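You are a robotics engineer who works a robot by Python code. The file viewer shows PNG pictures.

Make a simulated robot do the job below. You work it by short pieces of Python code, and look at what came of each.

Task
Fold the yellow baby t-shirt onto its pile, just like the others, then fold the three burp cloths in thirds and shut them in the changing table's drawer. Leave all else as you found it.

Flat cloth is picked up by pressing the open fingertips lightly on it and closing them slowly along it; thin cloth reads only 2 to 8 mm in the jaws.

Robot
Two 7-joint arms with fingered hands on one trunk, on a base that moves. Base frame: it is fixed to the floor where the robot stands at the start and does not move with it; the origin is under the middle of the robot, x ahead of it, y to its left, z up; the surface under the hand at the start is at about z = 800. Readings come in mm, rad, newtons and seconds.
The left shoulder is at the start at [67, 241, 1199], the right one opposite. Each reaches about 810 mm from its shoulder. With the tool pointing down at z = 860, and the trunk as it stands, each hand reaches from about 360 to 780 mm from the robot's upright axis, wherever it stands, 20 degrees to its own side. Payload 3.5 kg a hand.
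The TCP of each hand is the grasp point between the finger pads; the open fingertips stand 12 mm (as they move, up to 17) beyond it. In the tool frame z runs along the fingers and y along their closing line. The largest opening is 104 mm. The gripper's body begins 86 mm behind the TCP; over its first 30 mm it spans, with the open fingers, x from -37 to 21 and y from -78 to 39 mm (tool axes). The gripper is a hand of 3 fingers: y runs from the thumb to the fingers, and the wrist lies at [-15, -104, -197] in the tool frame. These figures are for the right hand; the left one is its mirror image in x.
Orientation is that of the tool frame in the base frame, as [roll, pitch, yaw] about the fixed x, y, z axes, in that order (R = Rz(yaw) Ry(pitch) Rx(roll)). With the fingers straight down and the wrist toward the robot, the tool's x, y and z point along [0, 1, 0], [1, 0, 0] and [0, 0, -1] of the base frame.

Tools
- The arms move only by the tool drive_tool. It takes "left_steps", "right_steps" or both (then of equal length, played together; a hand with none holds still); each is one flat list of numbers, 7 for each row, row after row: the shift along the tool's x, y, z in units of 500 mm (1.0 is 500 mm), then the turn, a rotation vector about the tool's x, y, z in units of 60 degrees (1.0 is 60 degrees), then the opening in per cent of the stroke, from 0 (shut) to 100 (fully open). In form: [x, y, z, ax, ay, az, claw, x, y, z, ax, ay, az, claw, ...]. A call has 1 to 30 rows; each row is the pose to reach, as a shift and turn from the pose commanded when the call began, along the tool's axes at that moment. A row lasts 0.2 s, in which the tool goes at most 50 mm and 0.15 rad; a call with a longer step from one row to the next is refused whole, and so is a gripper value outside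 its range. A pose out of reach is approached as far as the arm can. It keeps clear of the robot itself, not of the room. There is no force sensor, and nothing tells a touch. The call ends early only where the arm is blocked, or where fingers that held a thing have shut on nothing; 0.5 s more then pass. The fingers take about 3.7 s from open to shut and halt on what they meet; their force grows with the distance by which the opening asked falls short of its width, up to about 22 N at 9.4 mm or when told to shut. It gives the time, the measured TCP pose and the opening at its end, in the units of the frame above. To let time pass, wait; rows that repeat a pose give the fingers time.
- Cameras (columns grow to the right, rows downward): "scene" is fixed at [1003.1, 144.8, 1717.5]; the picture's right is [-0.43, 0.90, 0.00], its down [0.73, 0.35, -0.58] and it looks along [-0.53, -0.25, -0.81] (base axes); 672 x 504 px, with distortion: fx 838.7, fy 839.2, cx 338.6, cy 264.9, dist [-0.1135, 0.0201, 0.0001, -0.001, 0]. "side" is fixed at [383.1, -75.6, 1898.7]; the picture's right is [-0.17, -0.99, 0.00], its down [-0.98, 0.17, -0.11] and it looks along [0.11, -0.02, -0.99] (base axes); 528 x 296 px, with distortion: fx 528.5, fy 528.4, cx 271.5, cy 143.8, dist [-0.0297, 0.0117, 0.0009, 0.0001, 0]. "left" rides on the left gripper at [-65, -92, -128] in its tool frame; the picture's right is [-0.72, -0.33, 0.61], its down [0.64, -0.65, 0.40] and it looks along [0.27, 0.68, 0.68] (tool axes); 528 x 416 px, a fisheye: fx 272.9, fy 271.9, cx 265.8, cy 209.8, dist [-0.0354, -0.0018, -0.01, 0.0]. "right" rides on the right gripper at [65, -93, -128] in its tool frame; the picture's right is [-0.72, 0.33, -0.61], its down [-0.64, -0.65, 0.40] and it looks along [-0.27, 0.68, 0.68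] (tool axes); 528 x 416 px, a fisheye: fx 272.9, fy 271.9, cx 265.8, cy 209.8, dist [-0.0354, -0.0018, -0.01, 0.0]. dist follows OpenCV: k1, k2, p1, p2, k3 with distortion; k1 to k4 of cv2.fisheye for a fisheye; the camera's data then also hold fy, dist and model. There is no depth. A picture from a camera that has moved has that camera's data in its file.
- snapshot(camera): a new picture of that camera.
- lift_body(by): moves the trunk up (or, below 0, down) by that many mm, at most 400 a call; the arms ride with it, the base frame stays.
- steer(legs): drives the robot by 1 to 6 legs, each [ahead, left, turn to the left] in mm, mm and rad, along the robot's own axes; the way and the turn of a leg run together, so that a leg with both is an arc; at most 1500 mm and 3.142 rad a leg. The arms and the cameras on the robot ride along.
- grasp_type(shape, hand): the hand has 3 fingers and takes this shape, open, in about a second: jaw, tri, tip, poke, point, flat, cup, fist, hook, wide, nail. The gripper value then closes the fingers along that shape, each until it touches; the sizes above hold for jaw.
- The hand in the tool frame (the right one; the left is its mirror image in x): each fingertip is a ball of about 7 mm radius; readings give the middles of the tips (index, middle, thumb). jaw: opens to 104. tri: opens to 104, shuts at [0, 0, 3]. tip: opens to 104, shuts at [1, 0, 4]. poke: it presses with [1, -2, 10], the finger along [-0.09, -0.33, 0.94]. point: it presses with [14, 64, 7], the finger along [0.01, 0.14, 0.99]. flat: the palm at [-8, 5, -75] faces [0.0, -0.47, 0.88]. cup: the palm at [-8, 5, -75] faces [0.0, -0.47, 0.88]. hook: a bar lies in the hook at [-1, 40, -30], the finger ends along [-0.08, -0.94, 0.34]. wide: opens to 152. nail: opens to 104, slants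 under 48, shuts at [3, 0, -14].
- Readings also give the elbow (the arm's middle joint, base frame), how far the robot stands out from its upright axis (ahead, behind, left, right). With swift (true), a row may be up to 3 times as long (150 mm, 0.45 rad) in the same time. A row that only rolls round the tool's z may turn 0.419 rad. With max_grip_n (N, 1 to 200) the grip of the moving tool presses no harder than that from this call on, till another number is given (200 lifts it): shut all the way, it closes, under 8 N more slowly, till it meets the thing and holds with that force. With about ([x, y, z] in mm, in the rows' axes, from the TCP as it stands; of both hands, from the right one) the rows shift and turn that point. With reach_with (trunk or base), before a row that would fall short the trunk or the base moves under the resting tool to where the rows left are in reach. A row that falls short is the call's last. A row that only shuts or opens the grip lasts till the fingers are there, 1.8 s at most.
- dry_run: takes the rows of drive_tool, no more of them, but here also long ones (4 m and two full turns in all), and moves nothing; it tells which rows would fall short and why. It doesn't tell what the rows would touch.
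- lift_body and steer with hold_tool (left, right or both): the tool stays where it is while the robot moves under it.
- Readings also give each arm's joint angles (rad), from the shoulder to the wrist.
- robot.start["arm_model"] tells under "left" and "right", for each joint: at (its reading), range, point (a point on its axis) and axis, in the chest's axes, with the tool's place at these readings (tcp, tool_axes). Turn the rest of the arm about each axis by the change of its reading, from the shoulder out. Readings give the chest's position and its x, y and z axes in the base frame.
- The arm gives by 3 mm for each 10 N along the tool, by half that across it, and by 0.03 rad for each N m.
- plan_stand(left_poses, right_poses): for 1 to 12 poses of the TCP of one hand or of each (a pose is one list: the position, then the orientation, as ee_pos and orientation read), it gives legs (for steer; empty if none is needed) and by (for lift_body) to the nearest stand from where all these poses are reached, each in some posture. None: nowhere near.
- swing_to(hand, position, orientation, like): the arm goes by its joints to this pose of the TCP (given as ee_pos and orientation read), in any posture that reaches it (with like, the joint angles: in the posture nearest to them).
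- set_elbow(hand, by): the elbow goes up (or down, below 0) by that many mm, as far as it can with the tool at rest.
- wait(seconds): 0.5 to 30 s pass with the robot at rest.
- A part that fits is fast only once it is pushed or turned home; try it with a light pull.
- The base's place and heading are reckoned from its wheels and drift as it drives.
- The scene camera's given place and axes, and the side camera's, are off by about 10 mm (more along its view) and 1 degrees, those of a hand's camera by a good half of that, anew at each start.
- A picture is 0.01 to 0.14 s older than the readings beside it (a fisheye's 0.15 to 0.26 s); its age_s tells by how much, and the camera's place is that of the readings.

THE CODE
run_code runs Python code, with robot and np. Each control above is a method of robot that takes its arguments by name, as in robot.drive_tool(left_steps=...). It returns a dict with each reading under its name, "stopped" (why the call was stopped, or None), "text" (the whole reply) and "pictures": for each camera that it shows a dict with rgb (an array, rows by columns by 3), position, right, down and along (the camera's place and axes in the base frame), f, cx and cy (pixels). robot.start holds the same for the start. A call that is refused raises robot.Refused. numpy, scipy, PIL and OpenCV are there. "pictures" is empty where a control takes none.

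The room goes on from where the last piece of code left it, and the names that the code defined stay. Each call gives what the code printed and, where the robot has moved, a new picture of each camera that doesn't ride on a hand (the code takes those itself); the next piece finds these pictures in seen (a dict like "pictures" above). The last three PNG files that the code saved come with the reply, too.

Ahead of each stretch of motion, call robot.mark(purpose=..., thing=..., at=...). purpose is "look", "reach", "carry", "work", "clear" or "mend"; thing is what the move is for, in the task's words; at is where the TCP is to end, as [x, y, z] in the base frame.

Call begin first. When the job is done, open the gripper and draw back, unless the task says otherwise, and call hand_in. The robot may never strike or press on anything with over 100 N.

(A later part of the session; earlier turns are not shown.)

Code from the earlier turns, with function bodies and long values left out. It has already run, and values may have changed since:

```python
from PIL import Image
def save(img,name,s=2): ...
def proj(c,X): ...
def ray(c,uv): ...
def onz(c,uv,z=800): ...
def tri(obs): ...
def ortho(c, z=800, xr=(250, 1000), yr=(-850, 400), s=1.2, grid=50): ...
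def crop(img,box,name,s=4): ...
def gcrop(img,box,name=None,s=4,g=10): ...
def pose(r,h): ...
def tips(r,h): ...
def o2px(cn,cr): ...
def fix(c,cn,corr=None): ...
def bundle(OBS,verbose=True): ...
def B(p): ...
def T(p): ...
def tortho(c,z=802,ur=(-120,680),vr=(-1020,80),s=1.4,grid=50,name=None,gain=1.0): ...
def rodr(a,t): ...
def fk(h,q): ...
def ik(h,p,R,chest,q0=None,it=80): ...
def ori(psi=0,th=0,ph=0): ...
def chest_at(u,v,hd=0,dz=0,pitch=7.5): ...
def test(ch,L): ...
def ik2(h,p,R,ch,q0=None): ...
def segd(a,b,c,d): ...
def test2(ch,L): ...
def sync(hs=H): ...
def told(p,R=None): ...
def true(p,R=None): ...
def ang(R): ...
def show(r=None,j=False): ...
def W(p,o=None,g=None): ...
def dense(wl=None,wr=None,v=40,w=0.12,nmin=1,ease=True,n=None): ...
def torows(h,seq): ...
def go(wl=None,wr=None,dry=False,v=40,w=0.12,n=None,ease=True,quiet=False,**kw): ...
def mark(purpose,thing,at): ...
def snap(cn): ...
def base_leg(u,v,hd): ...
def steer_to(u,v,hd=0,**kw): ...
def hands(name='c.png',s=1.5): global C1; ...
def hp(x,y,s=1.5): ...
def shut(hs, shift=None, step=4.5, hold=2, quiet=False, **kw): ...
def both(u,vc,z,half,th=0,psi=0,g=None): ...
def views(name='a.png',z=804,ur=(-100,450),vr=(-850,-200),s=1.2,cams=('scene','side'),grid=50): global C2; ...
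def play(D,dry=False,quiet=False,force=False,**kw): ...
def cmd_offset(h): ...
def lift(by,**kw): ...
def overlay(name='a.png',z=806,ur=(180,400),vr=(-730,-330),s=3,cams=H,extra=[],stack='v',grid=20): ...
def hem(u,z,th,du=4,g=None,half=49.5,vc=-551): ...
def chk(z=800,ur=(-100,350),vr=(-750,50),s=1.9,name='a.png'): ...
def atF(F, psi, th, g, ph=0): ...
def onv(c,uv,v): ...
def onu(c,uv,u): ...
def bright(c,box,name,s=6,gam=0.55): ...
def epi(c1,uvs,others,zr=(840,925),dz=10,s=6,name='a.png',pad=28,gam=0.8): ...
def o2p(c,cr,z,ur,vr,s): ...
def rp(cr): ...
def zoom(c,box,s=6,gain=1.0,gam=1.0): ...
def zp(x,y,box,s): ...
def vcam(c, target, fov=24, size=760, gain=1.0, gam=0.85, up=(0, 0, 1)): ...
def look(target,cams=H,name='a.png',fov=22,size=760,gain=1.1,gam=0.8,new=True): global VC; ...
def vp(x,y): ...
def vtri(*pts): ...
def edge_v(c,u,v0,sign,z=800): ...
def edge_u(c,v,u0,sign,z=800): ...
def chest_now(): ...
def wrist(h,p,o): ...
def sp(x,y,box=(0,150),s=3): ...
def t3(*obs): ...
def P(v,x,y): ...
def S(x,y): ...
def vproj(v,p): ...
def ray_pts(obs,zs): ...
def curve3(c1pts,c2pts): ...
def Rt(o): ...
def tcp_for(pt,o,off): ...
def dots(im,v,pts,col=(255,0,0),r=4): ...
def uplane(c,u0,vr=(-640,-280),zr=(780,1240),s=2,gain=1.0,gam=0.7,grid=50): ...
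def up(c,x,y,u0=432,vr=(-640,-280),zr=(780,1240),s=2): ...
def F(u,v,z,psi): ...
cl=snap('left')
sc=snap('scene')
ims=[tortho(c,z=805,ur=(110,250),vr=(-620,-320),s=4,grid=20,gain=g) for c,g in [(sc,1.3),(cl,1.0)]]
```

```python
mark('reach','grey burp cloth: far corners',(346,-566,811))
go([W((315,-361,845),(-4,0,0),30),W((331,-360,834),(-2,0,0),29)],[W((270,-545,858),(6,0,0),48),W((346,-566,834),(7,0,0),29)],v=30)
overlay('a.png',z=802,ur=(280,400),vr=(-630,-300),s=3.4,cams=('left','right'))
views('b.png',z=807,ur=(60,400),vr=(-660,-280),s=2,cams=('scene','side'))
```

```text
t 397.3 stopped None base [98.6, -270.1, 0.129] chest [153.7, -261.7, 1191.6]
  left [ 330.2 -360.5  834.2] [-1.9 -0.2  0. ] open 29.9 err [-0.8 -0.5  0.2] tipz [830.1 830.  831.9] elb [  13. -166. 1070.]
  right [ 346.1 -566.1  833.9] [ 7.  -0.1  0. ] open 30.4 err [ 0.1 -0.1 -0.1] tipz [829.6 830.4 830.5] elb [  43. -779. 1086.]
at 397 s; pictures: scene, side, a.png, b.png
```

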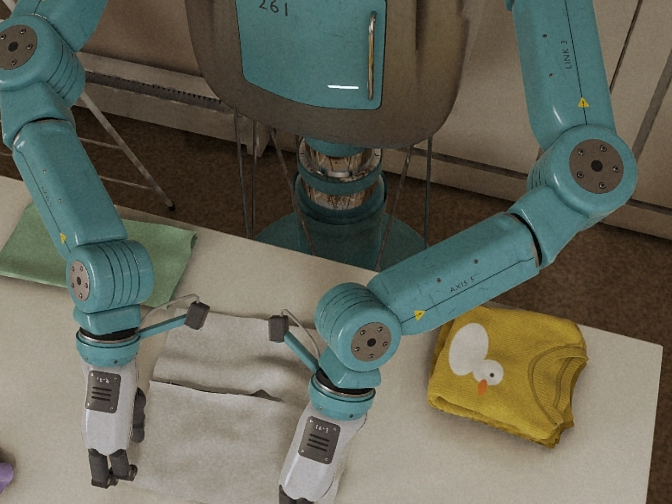

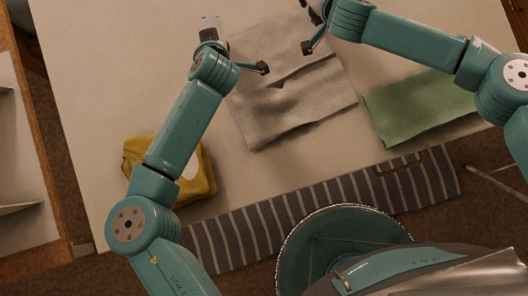

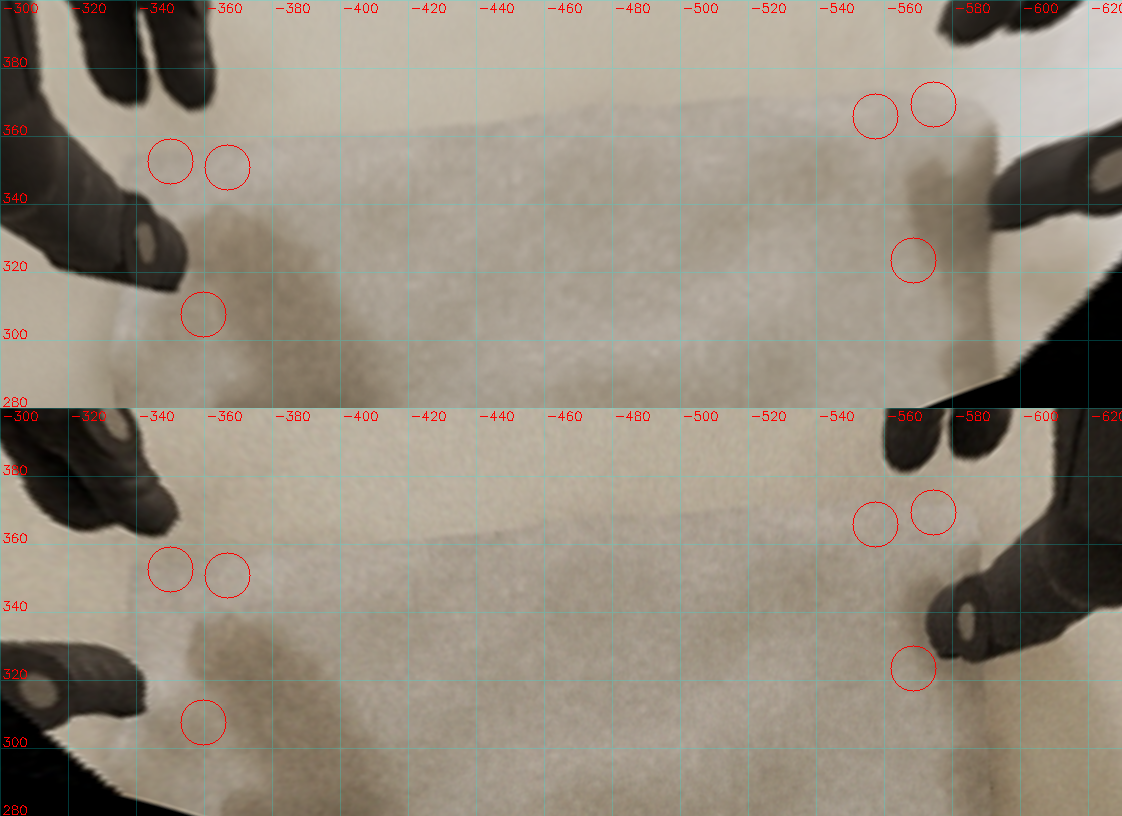

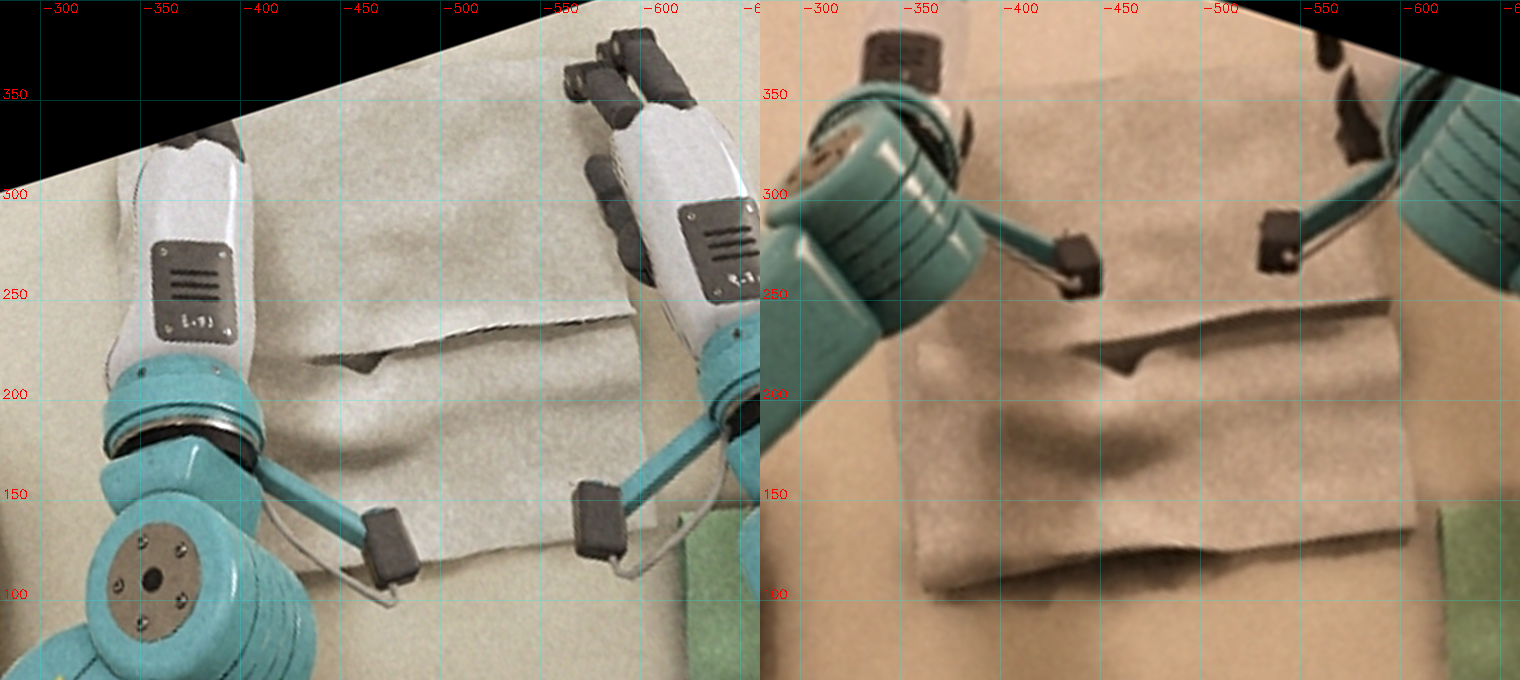

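```python
wl=[W((324,-360,835),(0,2,0),0),W((305,-363,868),(2,5,0),0),W((255,-368,900),(4,12,0),0),W((198,-373,890),(6,20,0),0),W((156,-377,855),(6,28,0),0),W((140,-378,828),(6,30,0),0)]
wr=[W((344,-566,835),(7,2,0),0),W((328,-568,872),(8,5,0),0),W((282,-573,908),(9,12,0),0),W((228,-578,894),(10,20,0),0),W((188,-582,857),(10,28,0),0),W((172,-583,828),(10,30,0),0)]
if go([W((331.5,-360,811),(-2,0,0),29)]+wl,[W((345,-565,810.8),(7,0,0),29)]+wr,dry=True):
    go([W((331.5,-360,811),(-2,0,0),29)],[W((345,-565,810.8),(7,0,0),29)],v=9)
    r=shut(['left','right'],step=3.5,hold=1)
    if min(r['left_opening'],r['right_opening'])>1:
        mark('work','grey burp cloth: fold the far third',wr[-1][0])
        go(wl,wr,v=[12,22,26,26,22,14])
    views('a.png',z=810,ur=(60,400),vr=(-660,-280),s=2,cams=('scene','side')); hands()
```

```text
13 rows: every row is in reach
t 398.6 stopped None base [98.6, -270.1, 0.129] chest [153.0, -261.8, 1191.8]
  left [ 330.7 -360.3  812.8] [-1.9  0.   0. ] open 30.4 err [-0.8 -0.3  1.8] tipz [808.8 808.6 810.4] elb [  11. -172. 1060.]
  right [ 345.2 -564.8  812.9] [7.  0.1 0. ] open 27.8 err [0.2 0.2 2.1] tipz [808.1 808.7 809.7] elb [  39. -772. 1076.]
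t 400.7 stopped None base [98.6, -270.1, 0.129] chest [153.3, -261.6, 1191.6]
  left [ 330.4 -359.8  812.1] [-1.9 -0.1  0. ] open 8.5 err [-1.1  0.2  1.1] tipz [809.7 809.5 811.1] elb [  11. -172. 1060.]
  right [ 344.8 -564.7  811.9] [ 7. -0.  0.] open 8.3 err [-0.2  0.3  1.1] tipz [808.7 811.5 812.3] elb [  39. -772. 1075.]
t 404.2 stopped None base [98.6, -270.1, 0.129] chest [153.8, -261.6, 1191.1]
  left [ 139.1 -378.9  828.3] [ 5.9 29.9 -0.1] open 2.8 err [-0.9 -0.9  0.3] tipz [829.1 829.6 824.8] elb [ -79. -110. 1000.]
  right [ 171.6 -583.3  827.9] [ 9.9 29.9  0.2] open 0.9 err [-0.4 -0.3 -0.1] tipz [827.7 827.4 824.7] elb [ -32. -901. 1017.]
at 404 s; pictures: scene, side, a.png, c.png
```

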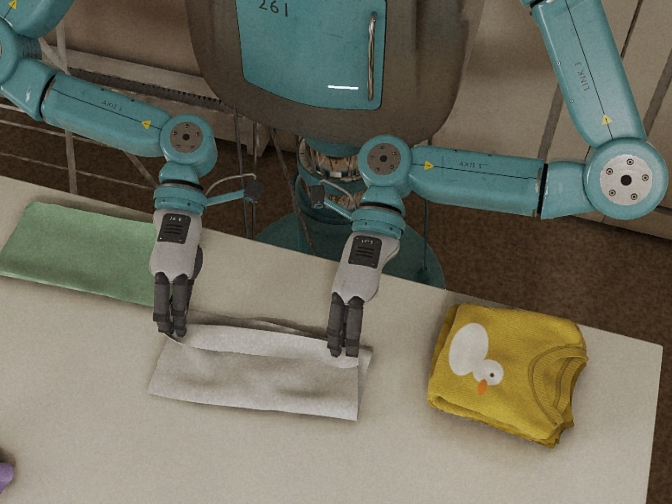

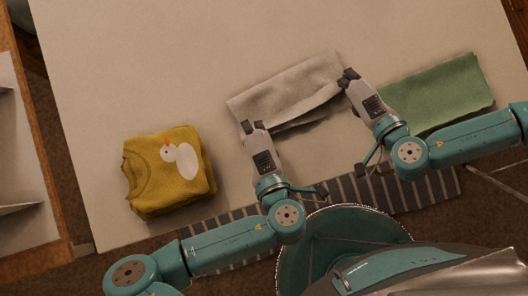

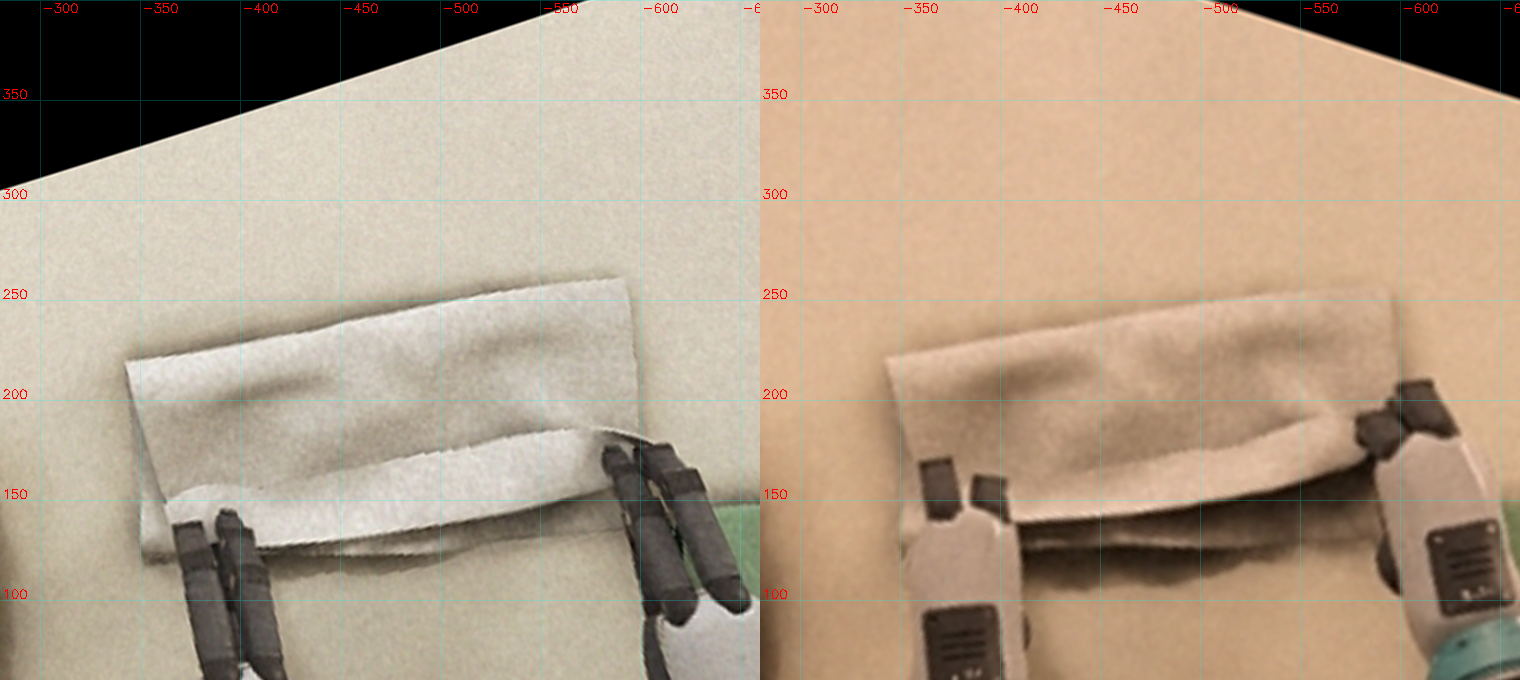

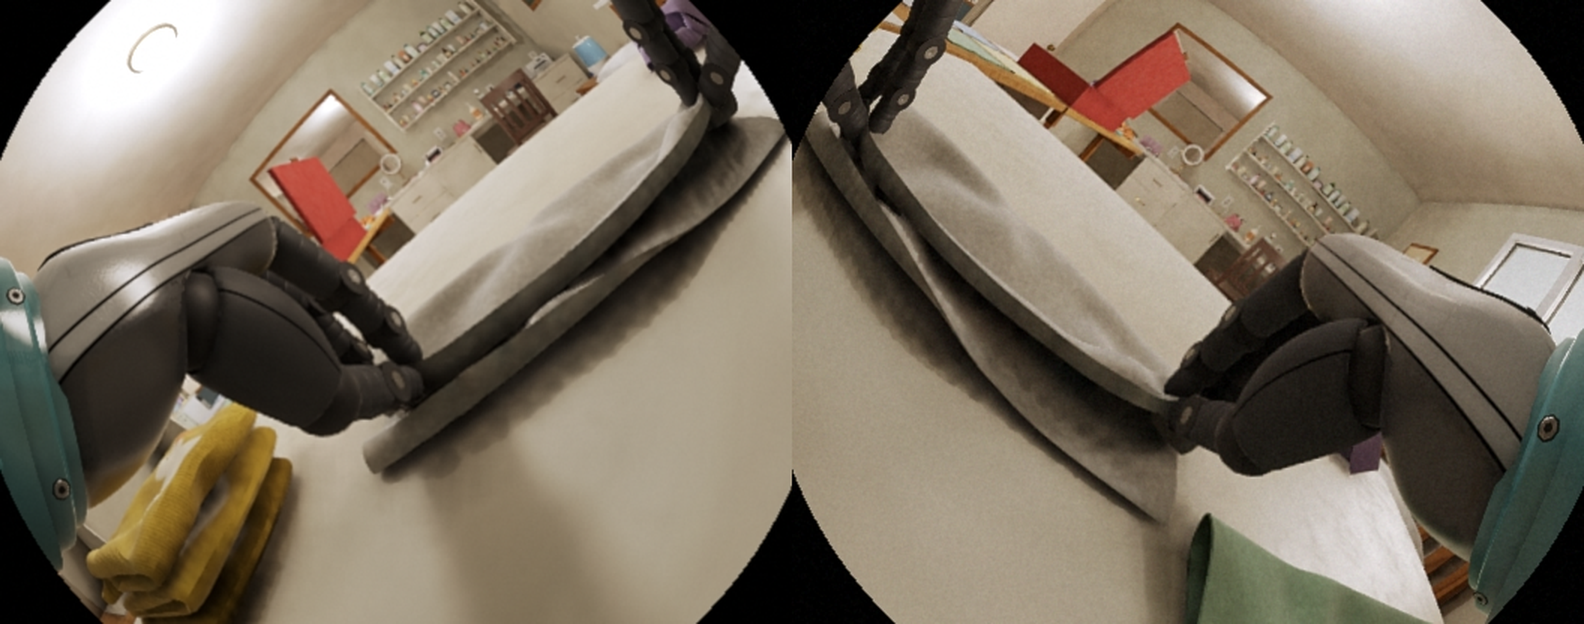

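```python
wl=[W((160,-376,858),(6,26,0),0),W((215,-370,884),(5,16,0),0),W((272,-364,878),(3,8,0),0)]
wr=[W((190,-581,858),(10,26,0),0),W((242,-576,886),(9,16,0),0),W((296,-571,880),(8,8,0),0)]
go(wl,wr,v=24)
views('a.png',z=808,ur=(60,400),vr=(-660,-280),s=2,cams=('scene','side')); hands()
```

```text
t 406.3 stopped None base [98.6, -270.1, 0.129] chest [153.9, -261.6, 1190.7]
  left [ 271.6 -365.   877.7] [3.1 8.  0. ] open 2.5 err [-0.4 -1.  -0.3] tipz [875.5 877.8 875.9] elb [ -12. -123. 1070.]
  right [ 295.6 -570.8  880.3] [8.  8.1 0.3] open 0.5 err [-0.4  0.2  0.3] tipz [877.2 878.7 878.8] elb [  34. -849. 1092.]
at 407 s; pictures: scene, side, a.png, c.png
```

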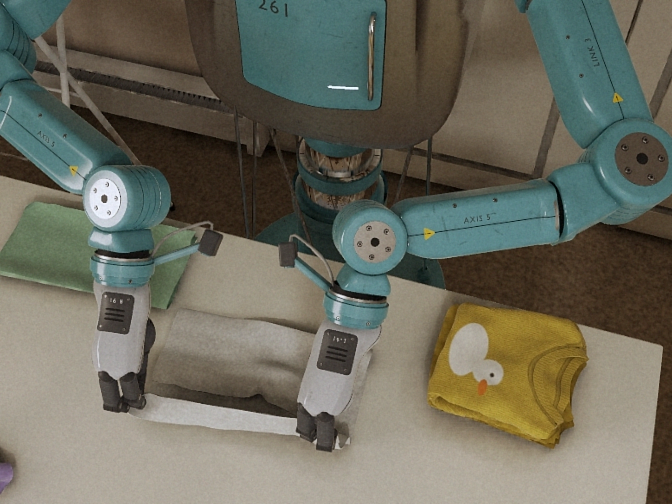

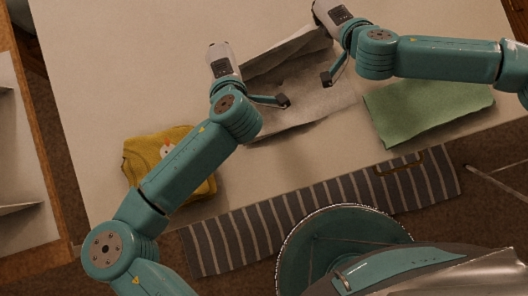

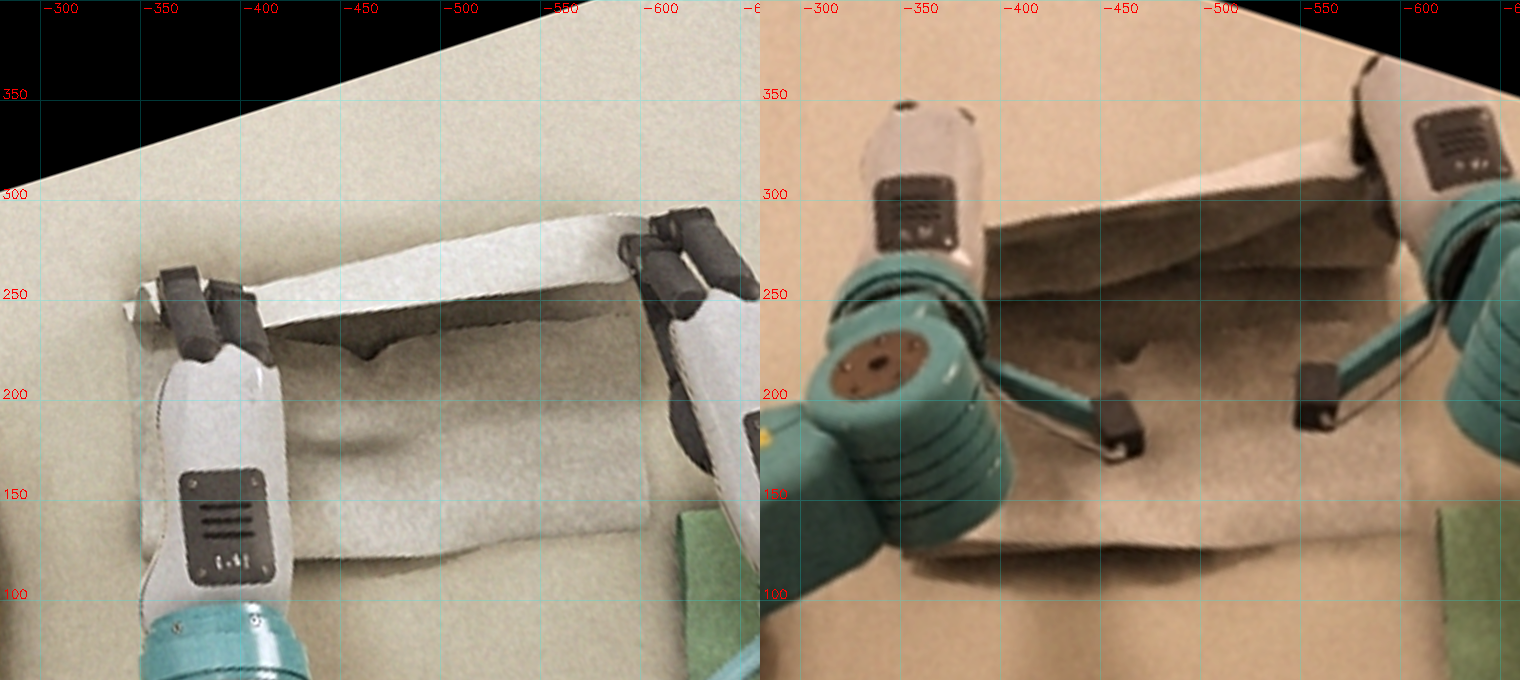

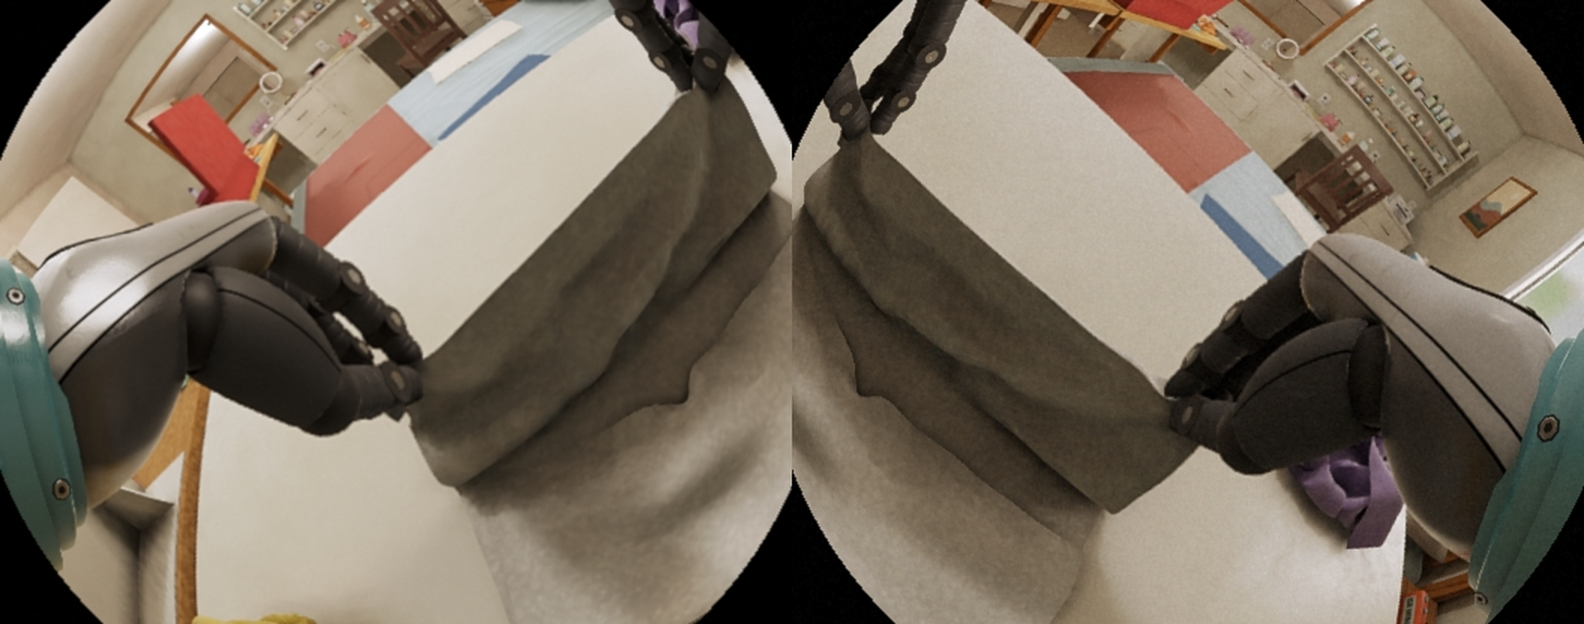

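```python
wl=[W((262,-364,890),(3,8,0),0),W((222,-368,884),(4,16,0),0),W((184,-371,856),(4,27,0),0),W((168,-372,828),(4,30,0),0)]
wr=[W((284,-571,894),(7,8,0),0),W((236,-576,890),(7,16,0),0),W((194,-579,858),(7,27,0),0),W((177,-580,828),(7,30,0),0)]
go(wl,wr,v=[16,24,22,14],quiet=True)
go([W((168,-372,829),(4,28,0),12),W((170,-372,836),(4,14,0),40)],[W((177,-580,829),(7,28,0),12),W((179,-580,836),(7,14,0),40)],v=12)
views('a.png',z=810,ur=(60,320),vr=(-660,-280),s=2,cams=('scene','side')); hands()
```

```text
t 411.6 stopped None base [98.6, -270.1, 0.129] chest [153.7, -261.7, 1191.5]
  left [ 169.4 -373.   835.6] [ 4.  14.2 -0.1] open 38.4 err [-0.6 -1.  -0.4] tipz [837.9 838.4 825.5] elb [ -55. -101. 1034.]
  right [ 178.4 -579.9  835.9] [ 7.  14.1  0.1] open 39.8 err [-0.6  0.1 -0.1] tipz [839.1 838.5 826.9] elb [  -3. -887. 1047.]
at 412 s; pictures: scene, side, a.png, c.png
```

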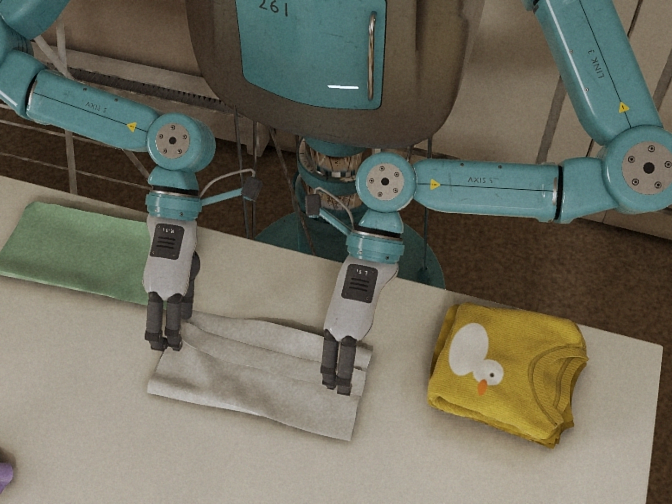

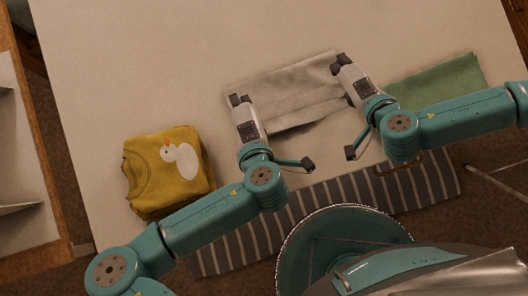

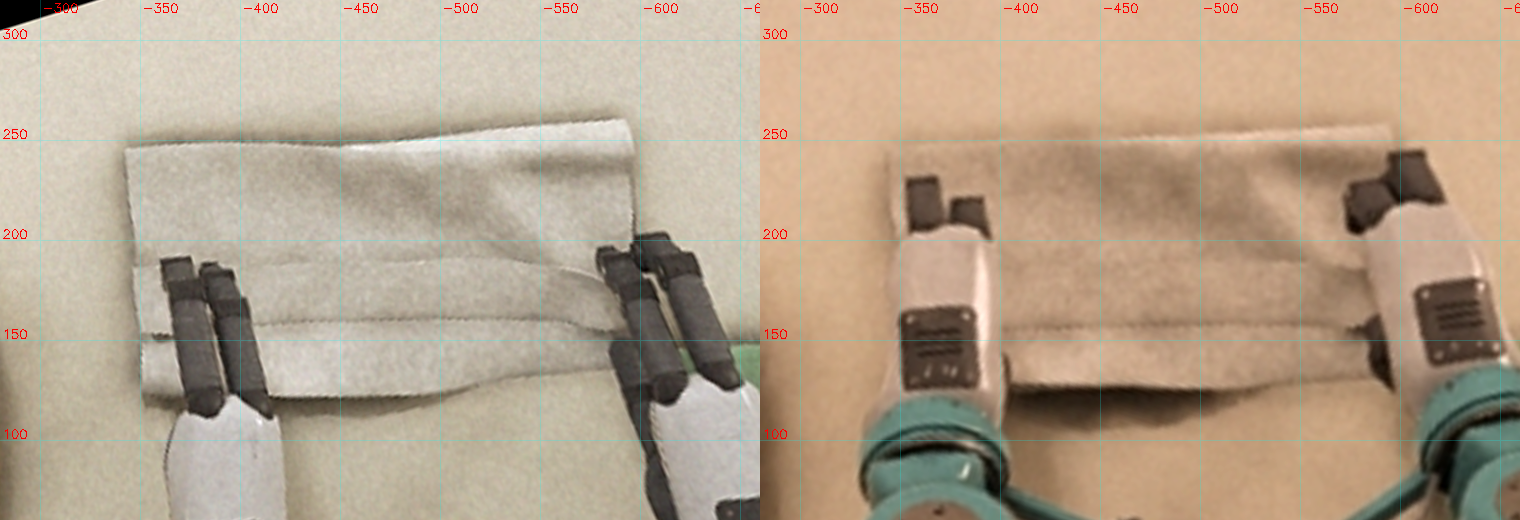

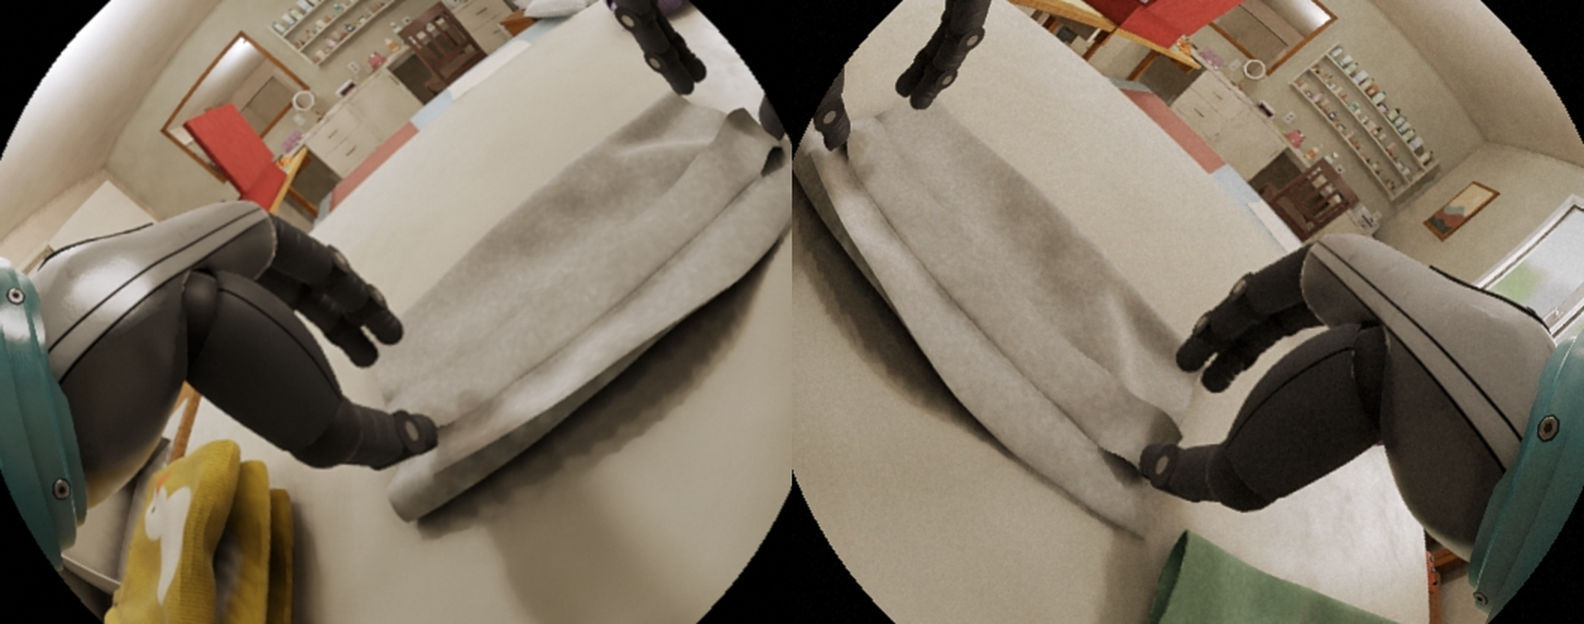

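```python
cl=snap('left'); cr=snap('right'); sc=snap('scene'); sd=snap('side')
ims=[tortho(c,z=812,ur=(110,230),vr=(-620,-320),s=4,grid=20,gain=g) for c,g in [(sc,1.3),(cl,1.0),(cr,1.0)]]
Image.fromarray(np.vstack(ims)).save('a.png')
i1,v1=vcam(cr,(172,-365,814),fov=10,size=760,gain=1.1,gam=1.0); i2,v2=vcam(cl,(172,-580,814),fov=10,size=760,gain=1.1,gam=1.0)
Image.fromarray(np.hstack([i1,i2])).save('b.png')
print(np.round(T(np.array(cl['position']))),np.round(T(np.array(cr['position']))))
```

```text
[  48. -446.  932.] [  54. -527.  943.]
at 412 s; pictures: a.png, b.png
```

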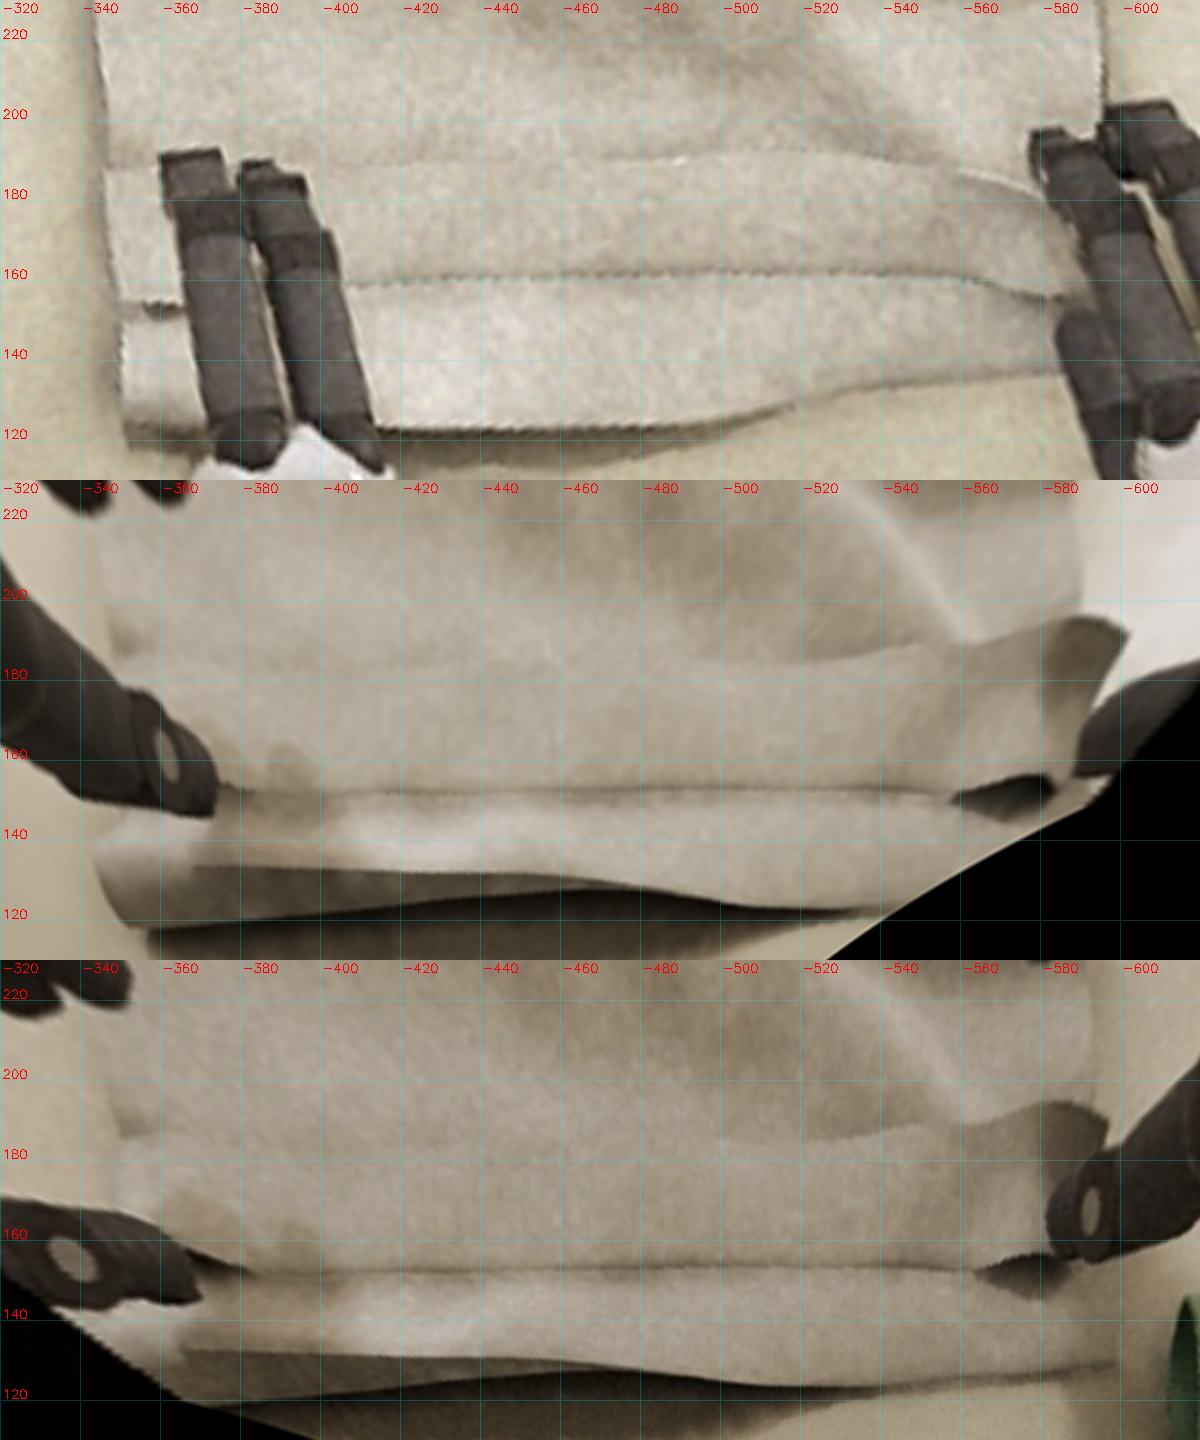

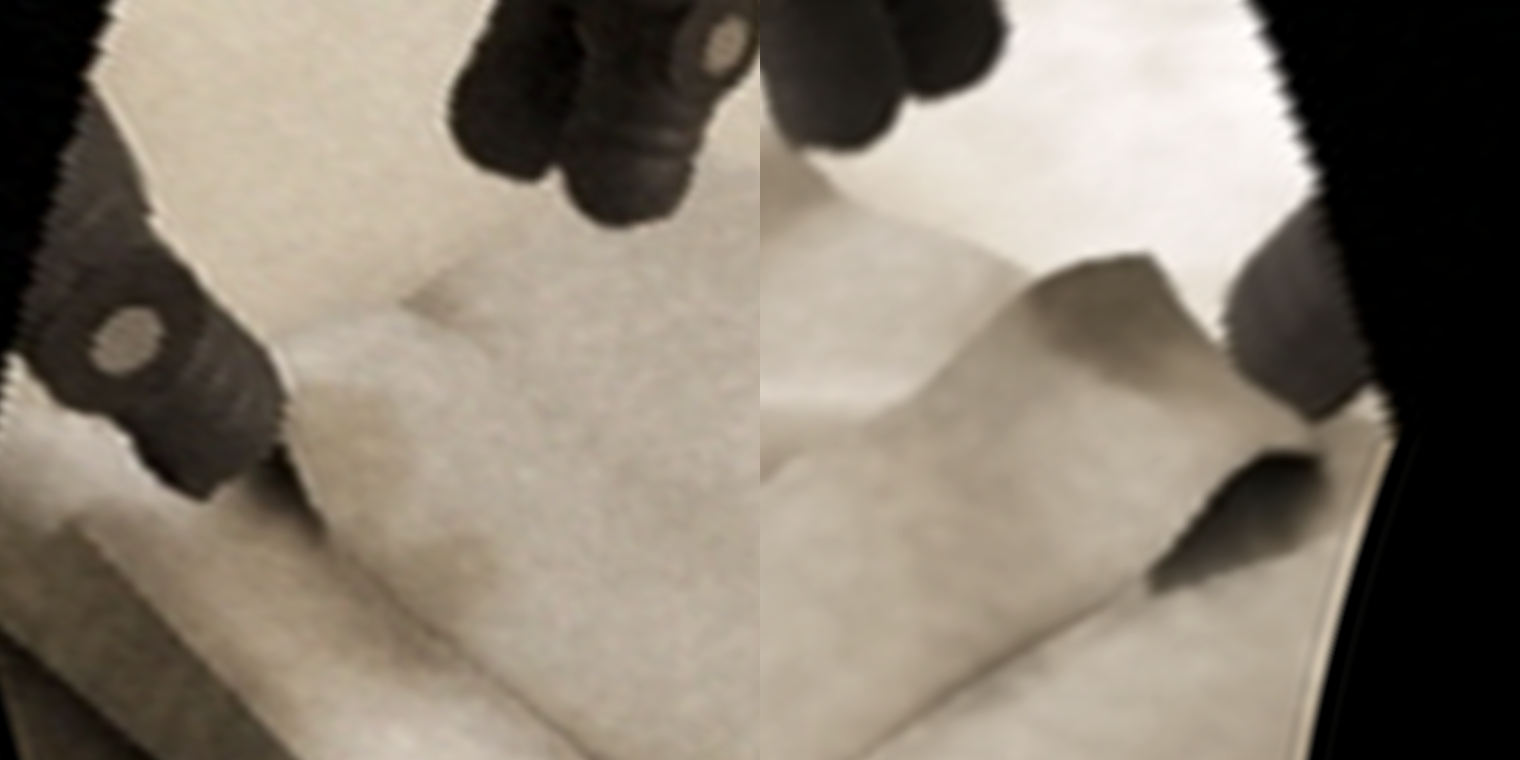

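```python
mark('mend','grey burp cloth: open the turned-back lip',(164,-579,828))
go(None,[W((175,-579,828),(6,0,0),38),W((173,-579,818),(5,-3,0),38)],v=[12,8],quiet=True)
shut(['right'],shift={'right':(-9,0,9)},step=4.5,hold=1)
go(None,[W((168,-580,850),(5,4,0),0),W((178,-580,882),(5,8,0),0)],v=14)
views('a.png',z=810,ur=(60,320),vr=(-660,-280),s=2,cams=('scene','side')); hands()
```

```text
t 415.0 stopped None base [98.6, -270.1, 0.129] chest [153.8, -261.6, 1191.1]
  left [ 169.4 -373.   835.6] [ 4.  14.2 -0.1] open 38.6 err [-0.6 -1.  -0.4] tipz [837.9 838.4 826. ] elb [ -55. -101. 1033.]
  right [ 164.6 -579.4  826.5] [ 5.1 -3.1  0. ] open 0.0 err [ 0.6 -0.4 -0.5] tipz [822.2 822.1 824.1] elb [  10. -874. 1060.]
t 416.7 stopped None base [98.6, -270.1, 0.129] chest [153.8, -261.6, 1191.0]
  left [ 169.6 -372.8  835.8] [ 4.  14.2 -0.1] open 38.6 err [-0.4 -0.8 -0.2] tipz [838.1 838.6 826.2] elb [ -55. -100. 1033.]
  right [ 177.7 -579.8  881.8] [4.7 8.1 0.1] open 0.0 err [-0.3  0.2 -0.2] tipz [877.8 877.9 878.6] elb [  14. -883. 1077.]
at 417 s; pictures: scene, side, a.png, c.png
```

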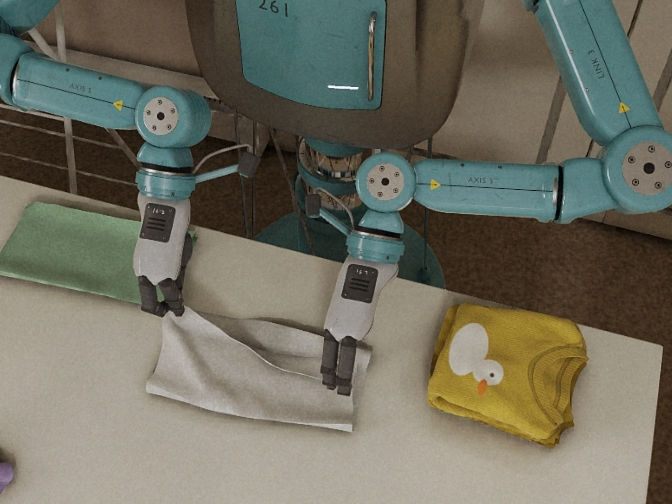

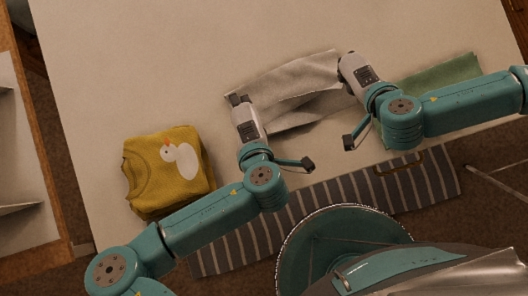

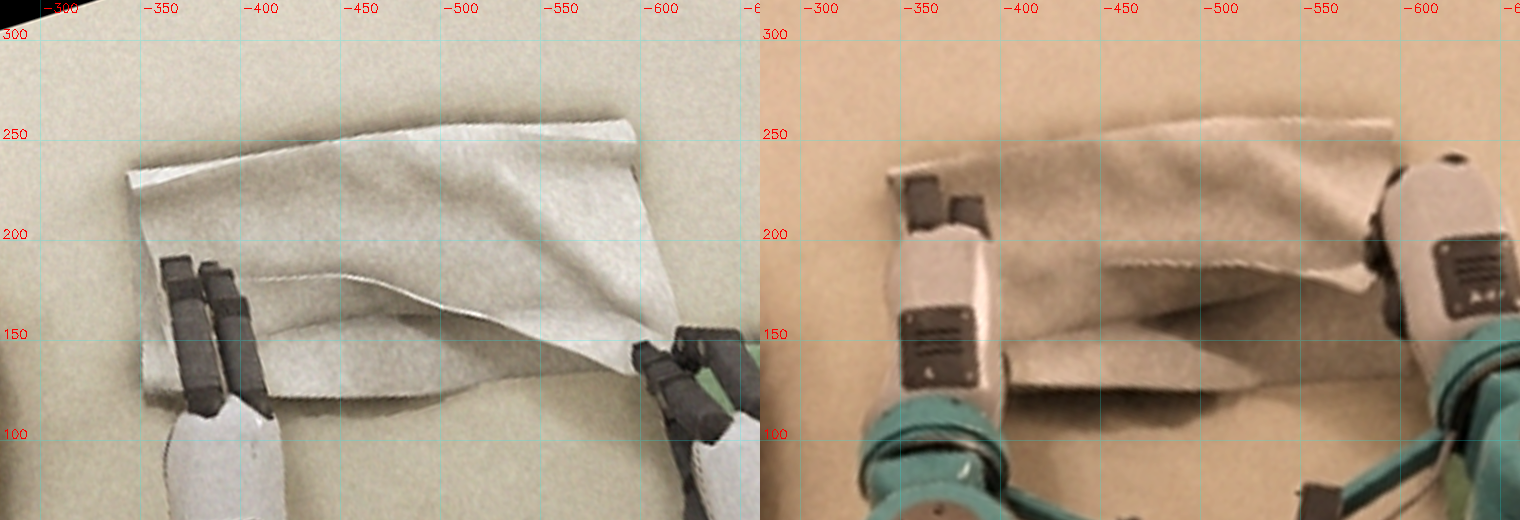

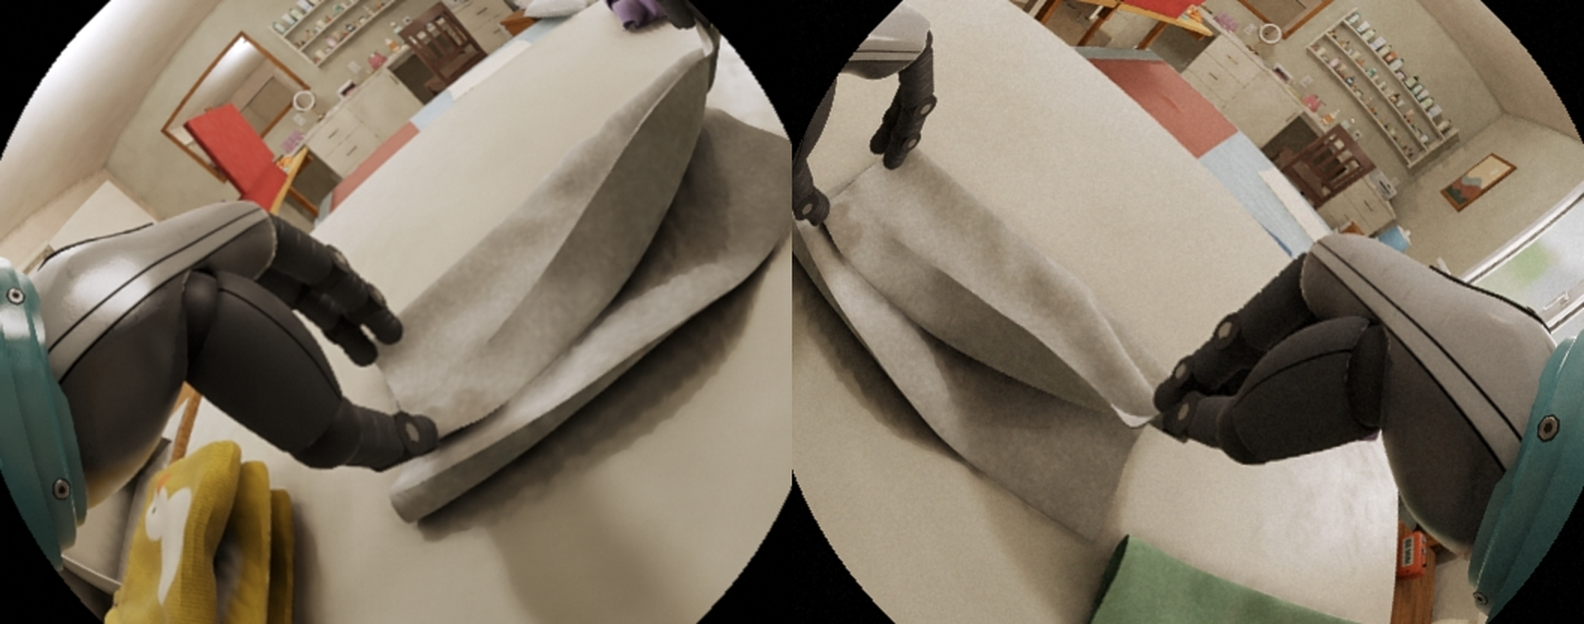

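```python
cl=snap('left'); cr=snap('right'); sc=snap('scene'); sd=snap('side')
ims=[tortho(c,z=810,ur=(110,250),vr=(-620,-320),s=4,grid=20,gain=g) for c,g in [(sc,1.3),(cl,1.0)]]
Image.fromarray(np.vstack(ims)).save('a.png')
```

```text
at 420 s; pictures: a.png
```

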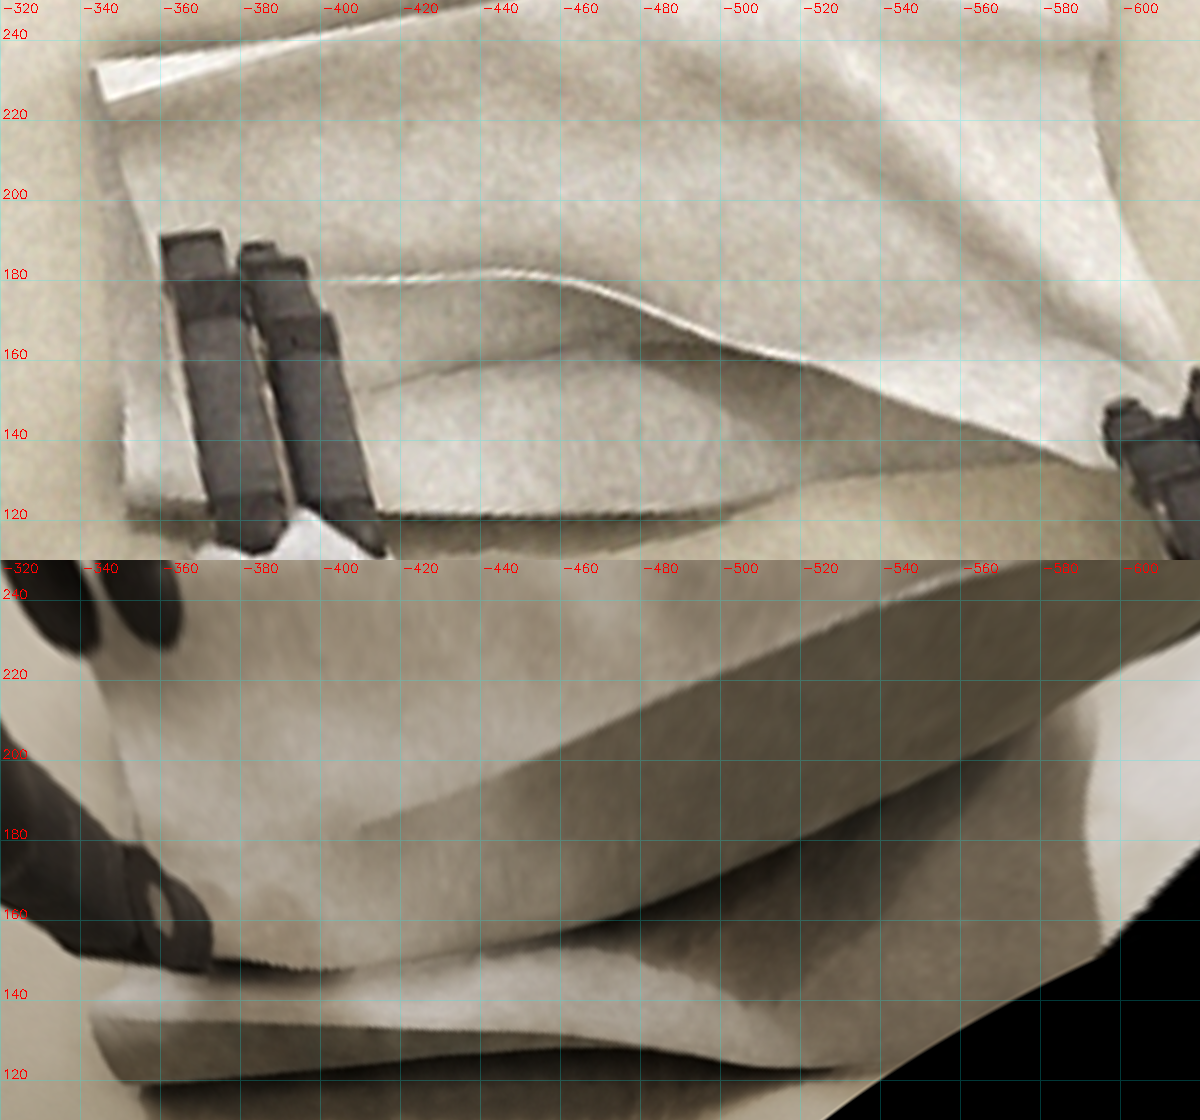

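```python
off=(2.5,26,4)
def FL(u,v,z,psi,th=-15,g=38): return W(tcp_for((u,v,z),(psi,th,0),off),(psi,th,0),g)
wl=[FL(208,-425,838,-14,-3),FL(208,-456,826,-26),FL(202,-458,817,-26),FL(178,-452,816,-24),FL(169,-424,815.5,-14),FL(161,-394,815.5,-4)]
if go(wl,None,dry=True):
    go(wl,None,v=[20,16,9,10,11,11])
    look((160,-400,820),cams=['left','right'],name='a.png',fov=18,gain=1.1,gam=1.0)
```

```text
11 rows: every row is in reach
t 423.1 stopped None base [98.6, -270.1, 0.129] chest [153.8, -261.5, 1190.9]
  left [ 135.6 -395.   826.2] [ -3.9 -14.9  -0.1] open 38.0 err [-1.2 -0.2  0.1] tipz [815.5 815.8 830.5] elb [ -19. -118. 1065.]
  right [ 178.  -579.9  881.7] [4.7 8.1 0.1] open 0.0 err [ 0.   0.1 -0.3] tipz [877.7 877.8 878.5] elb [  14. -883. 1077.]
at 423 s; pictures: scene, side, a.png
```

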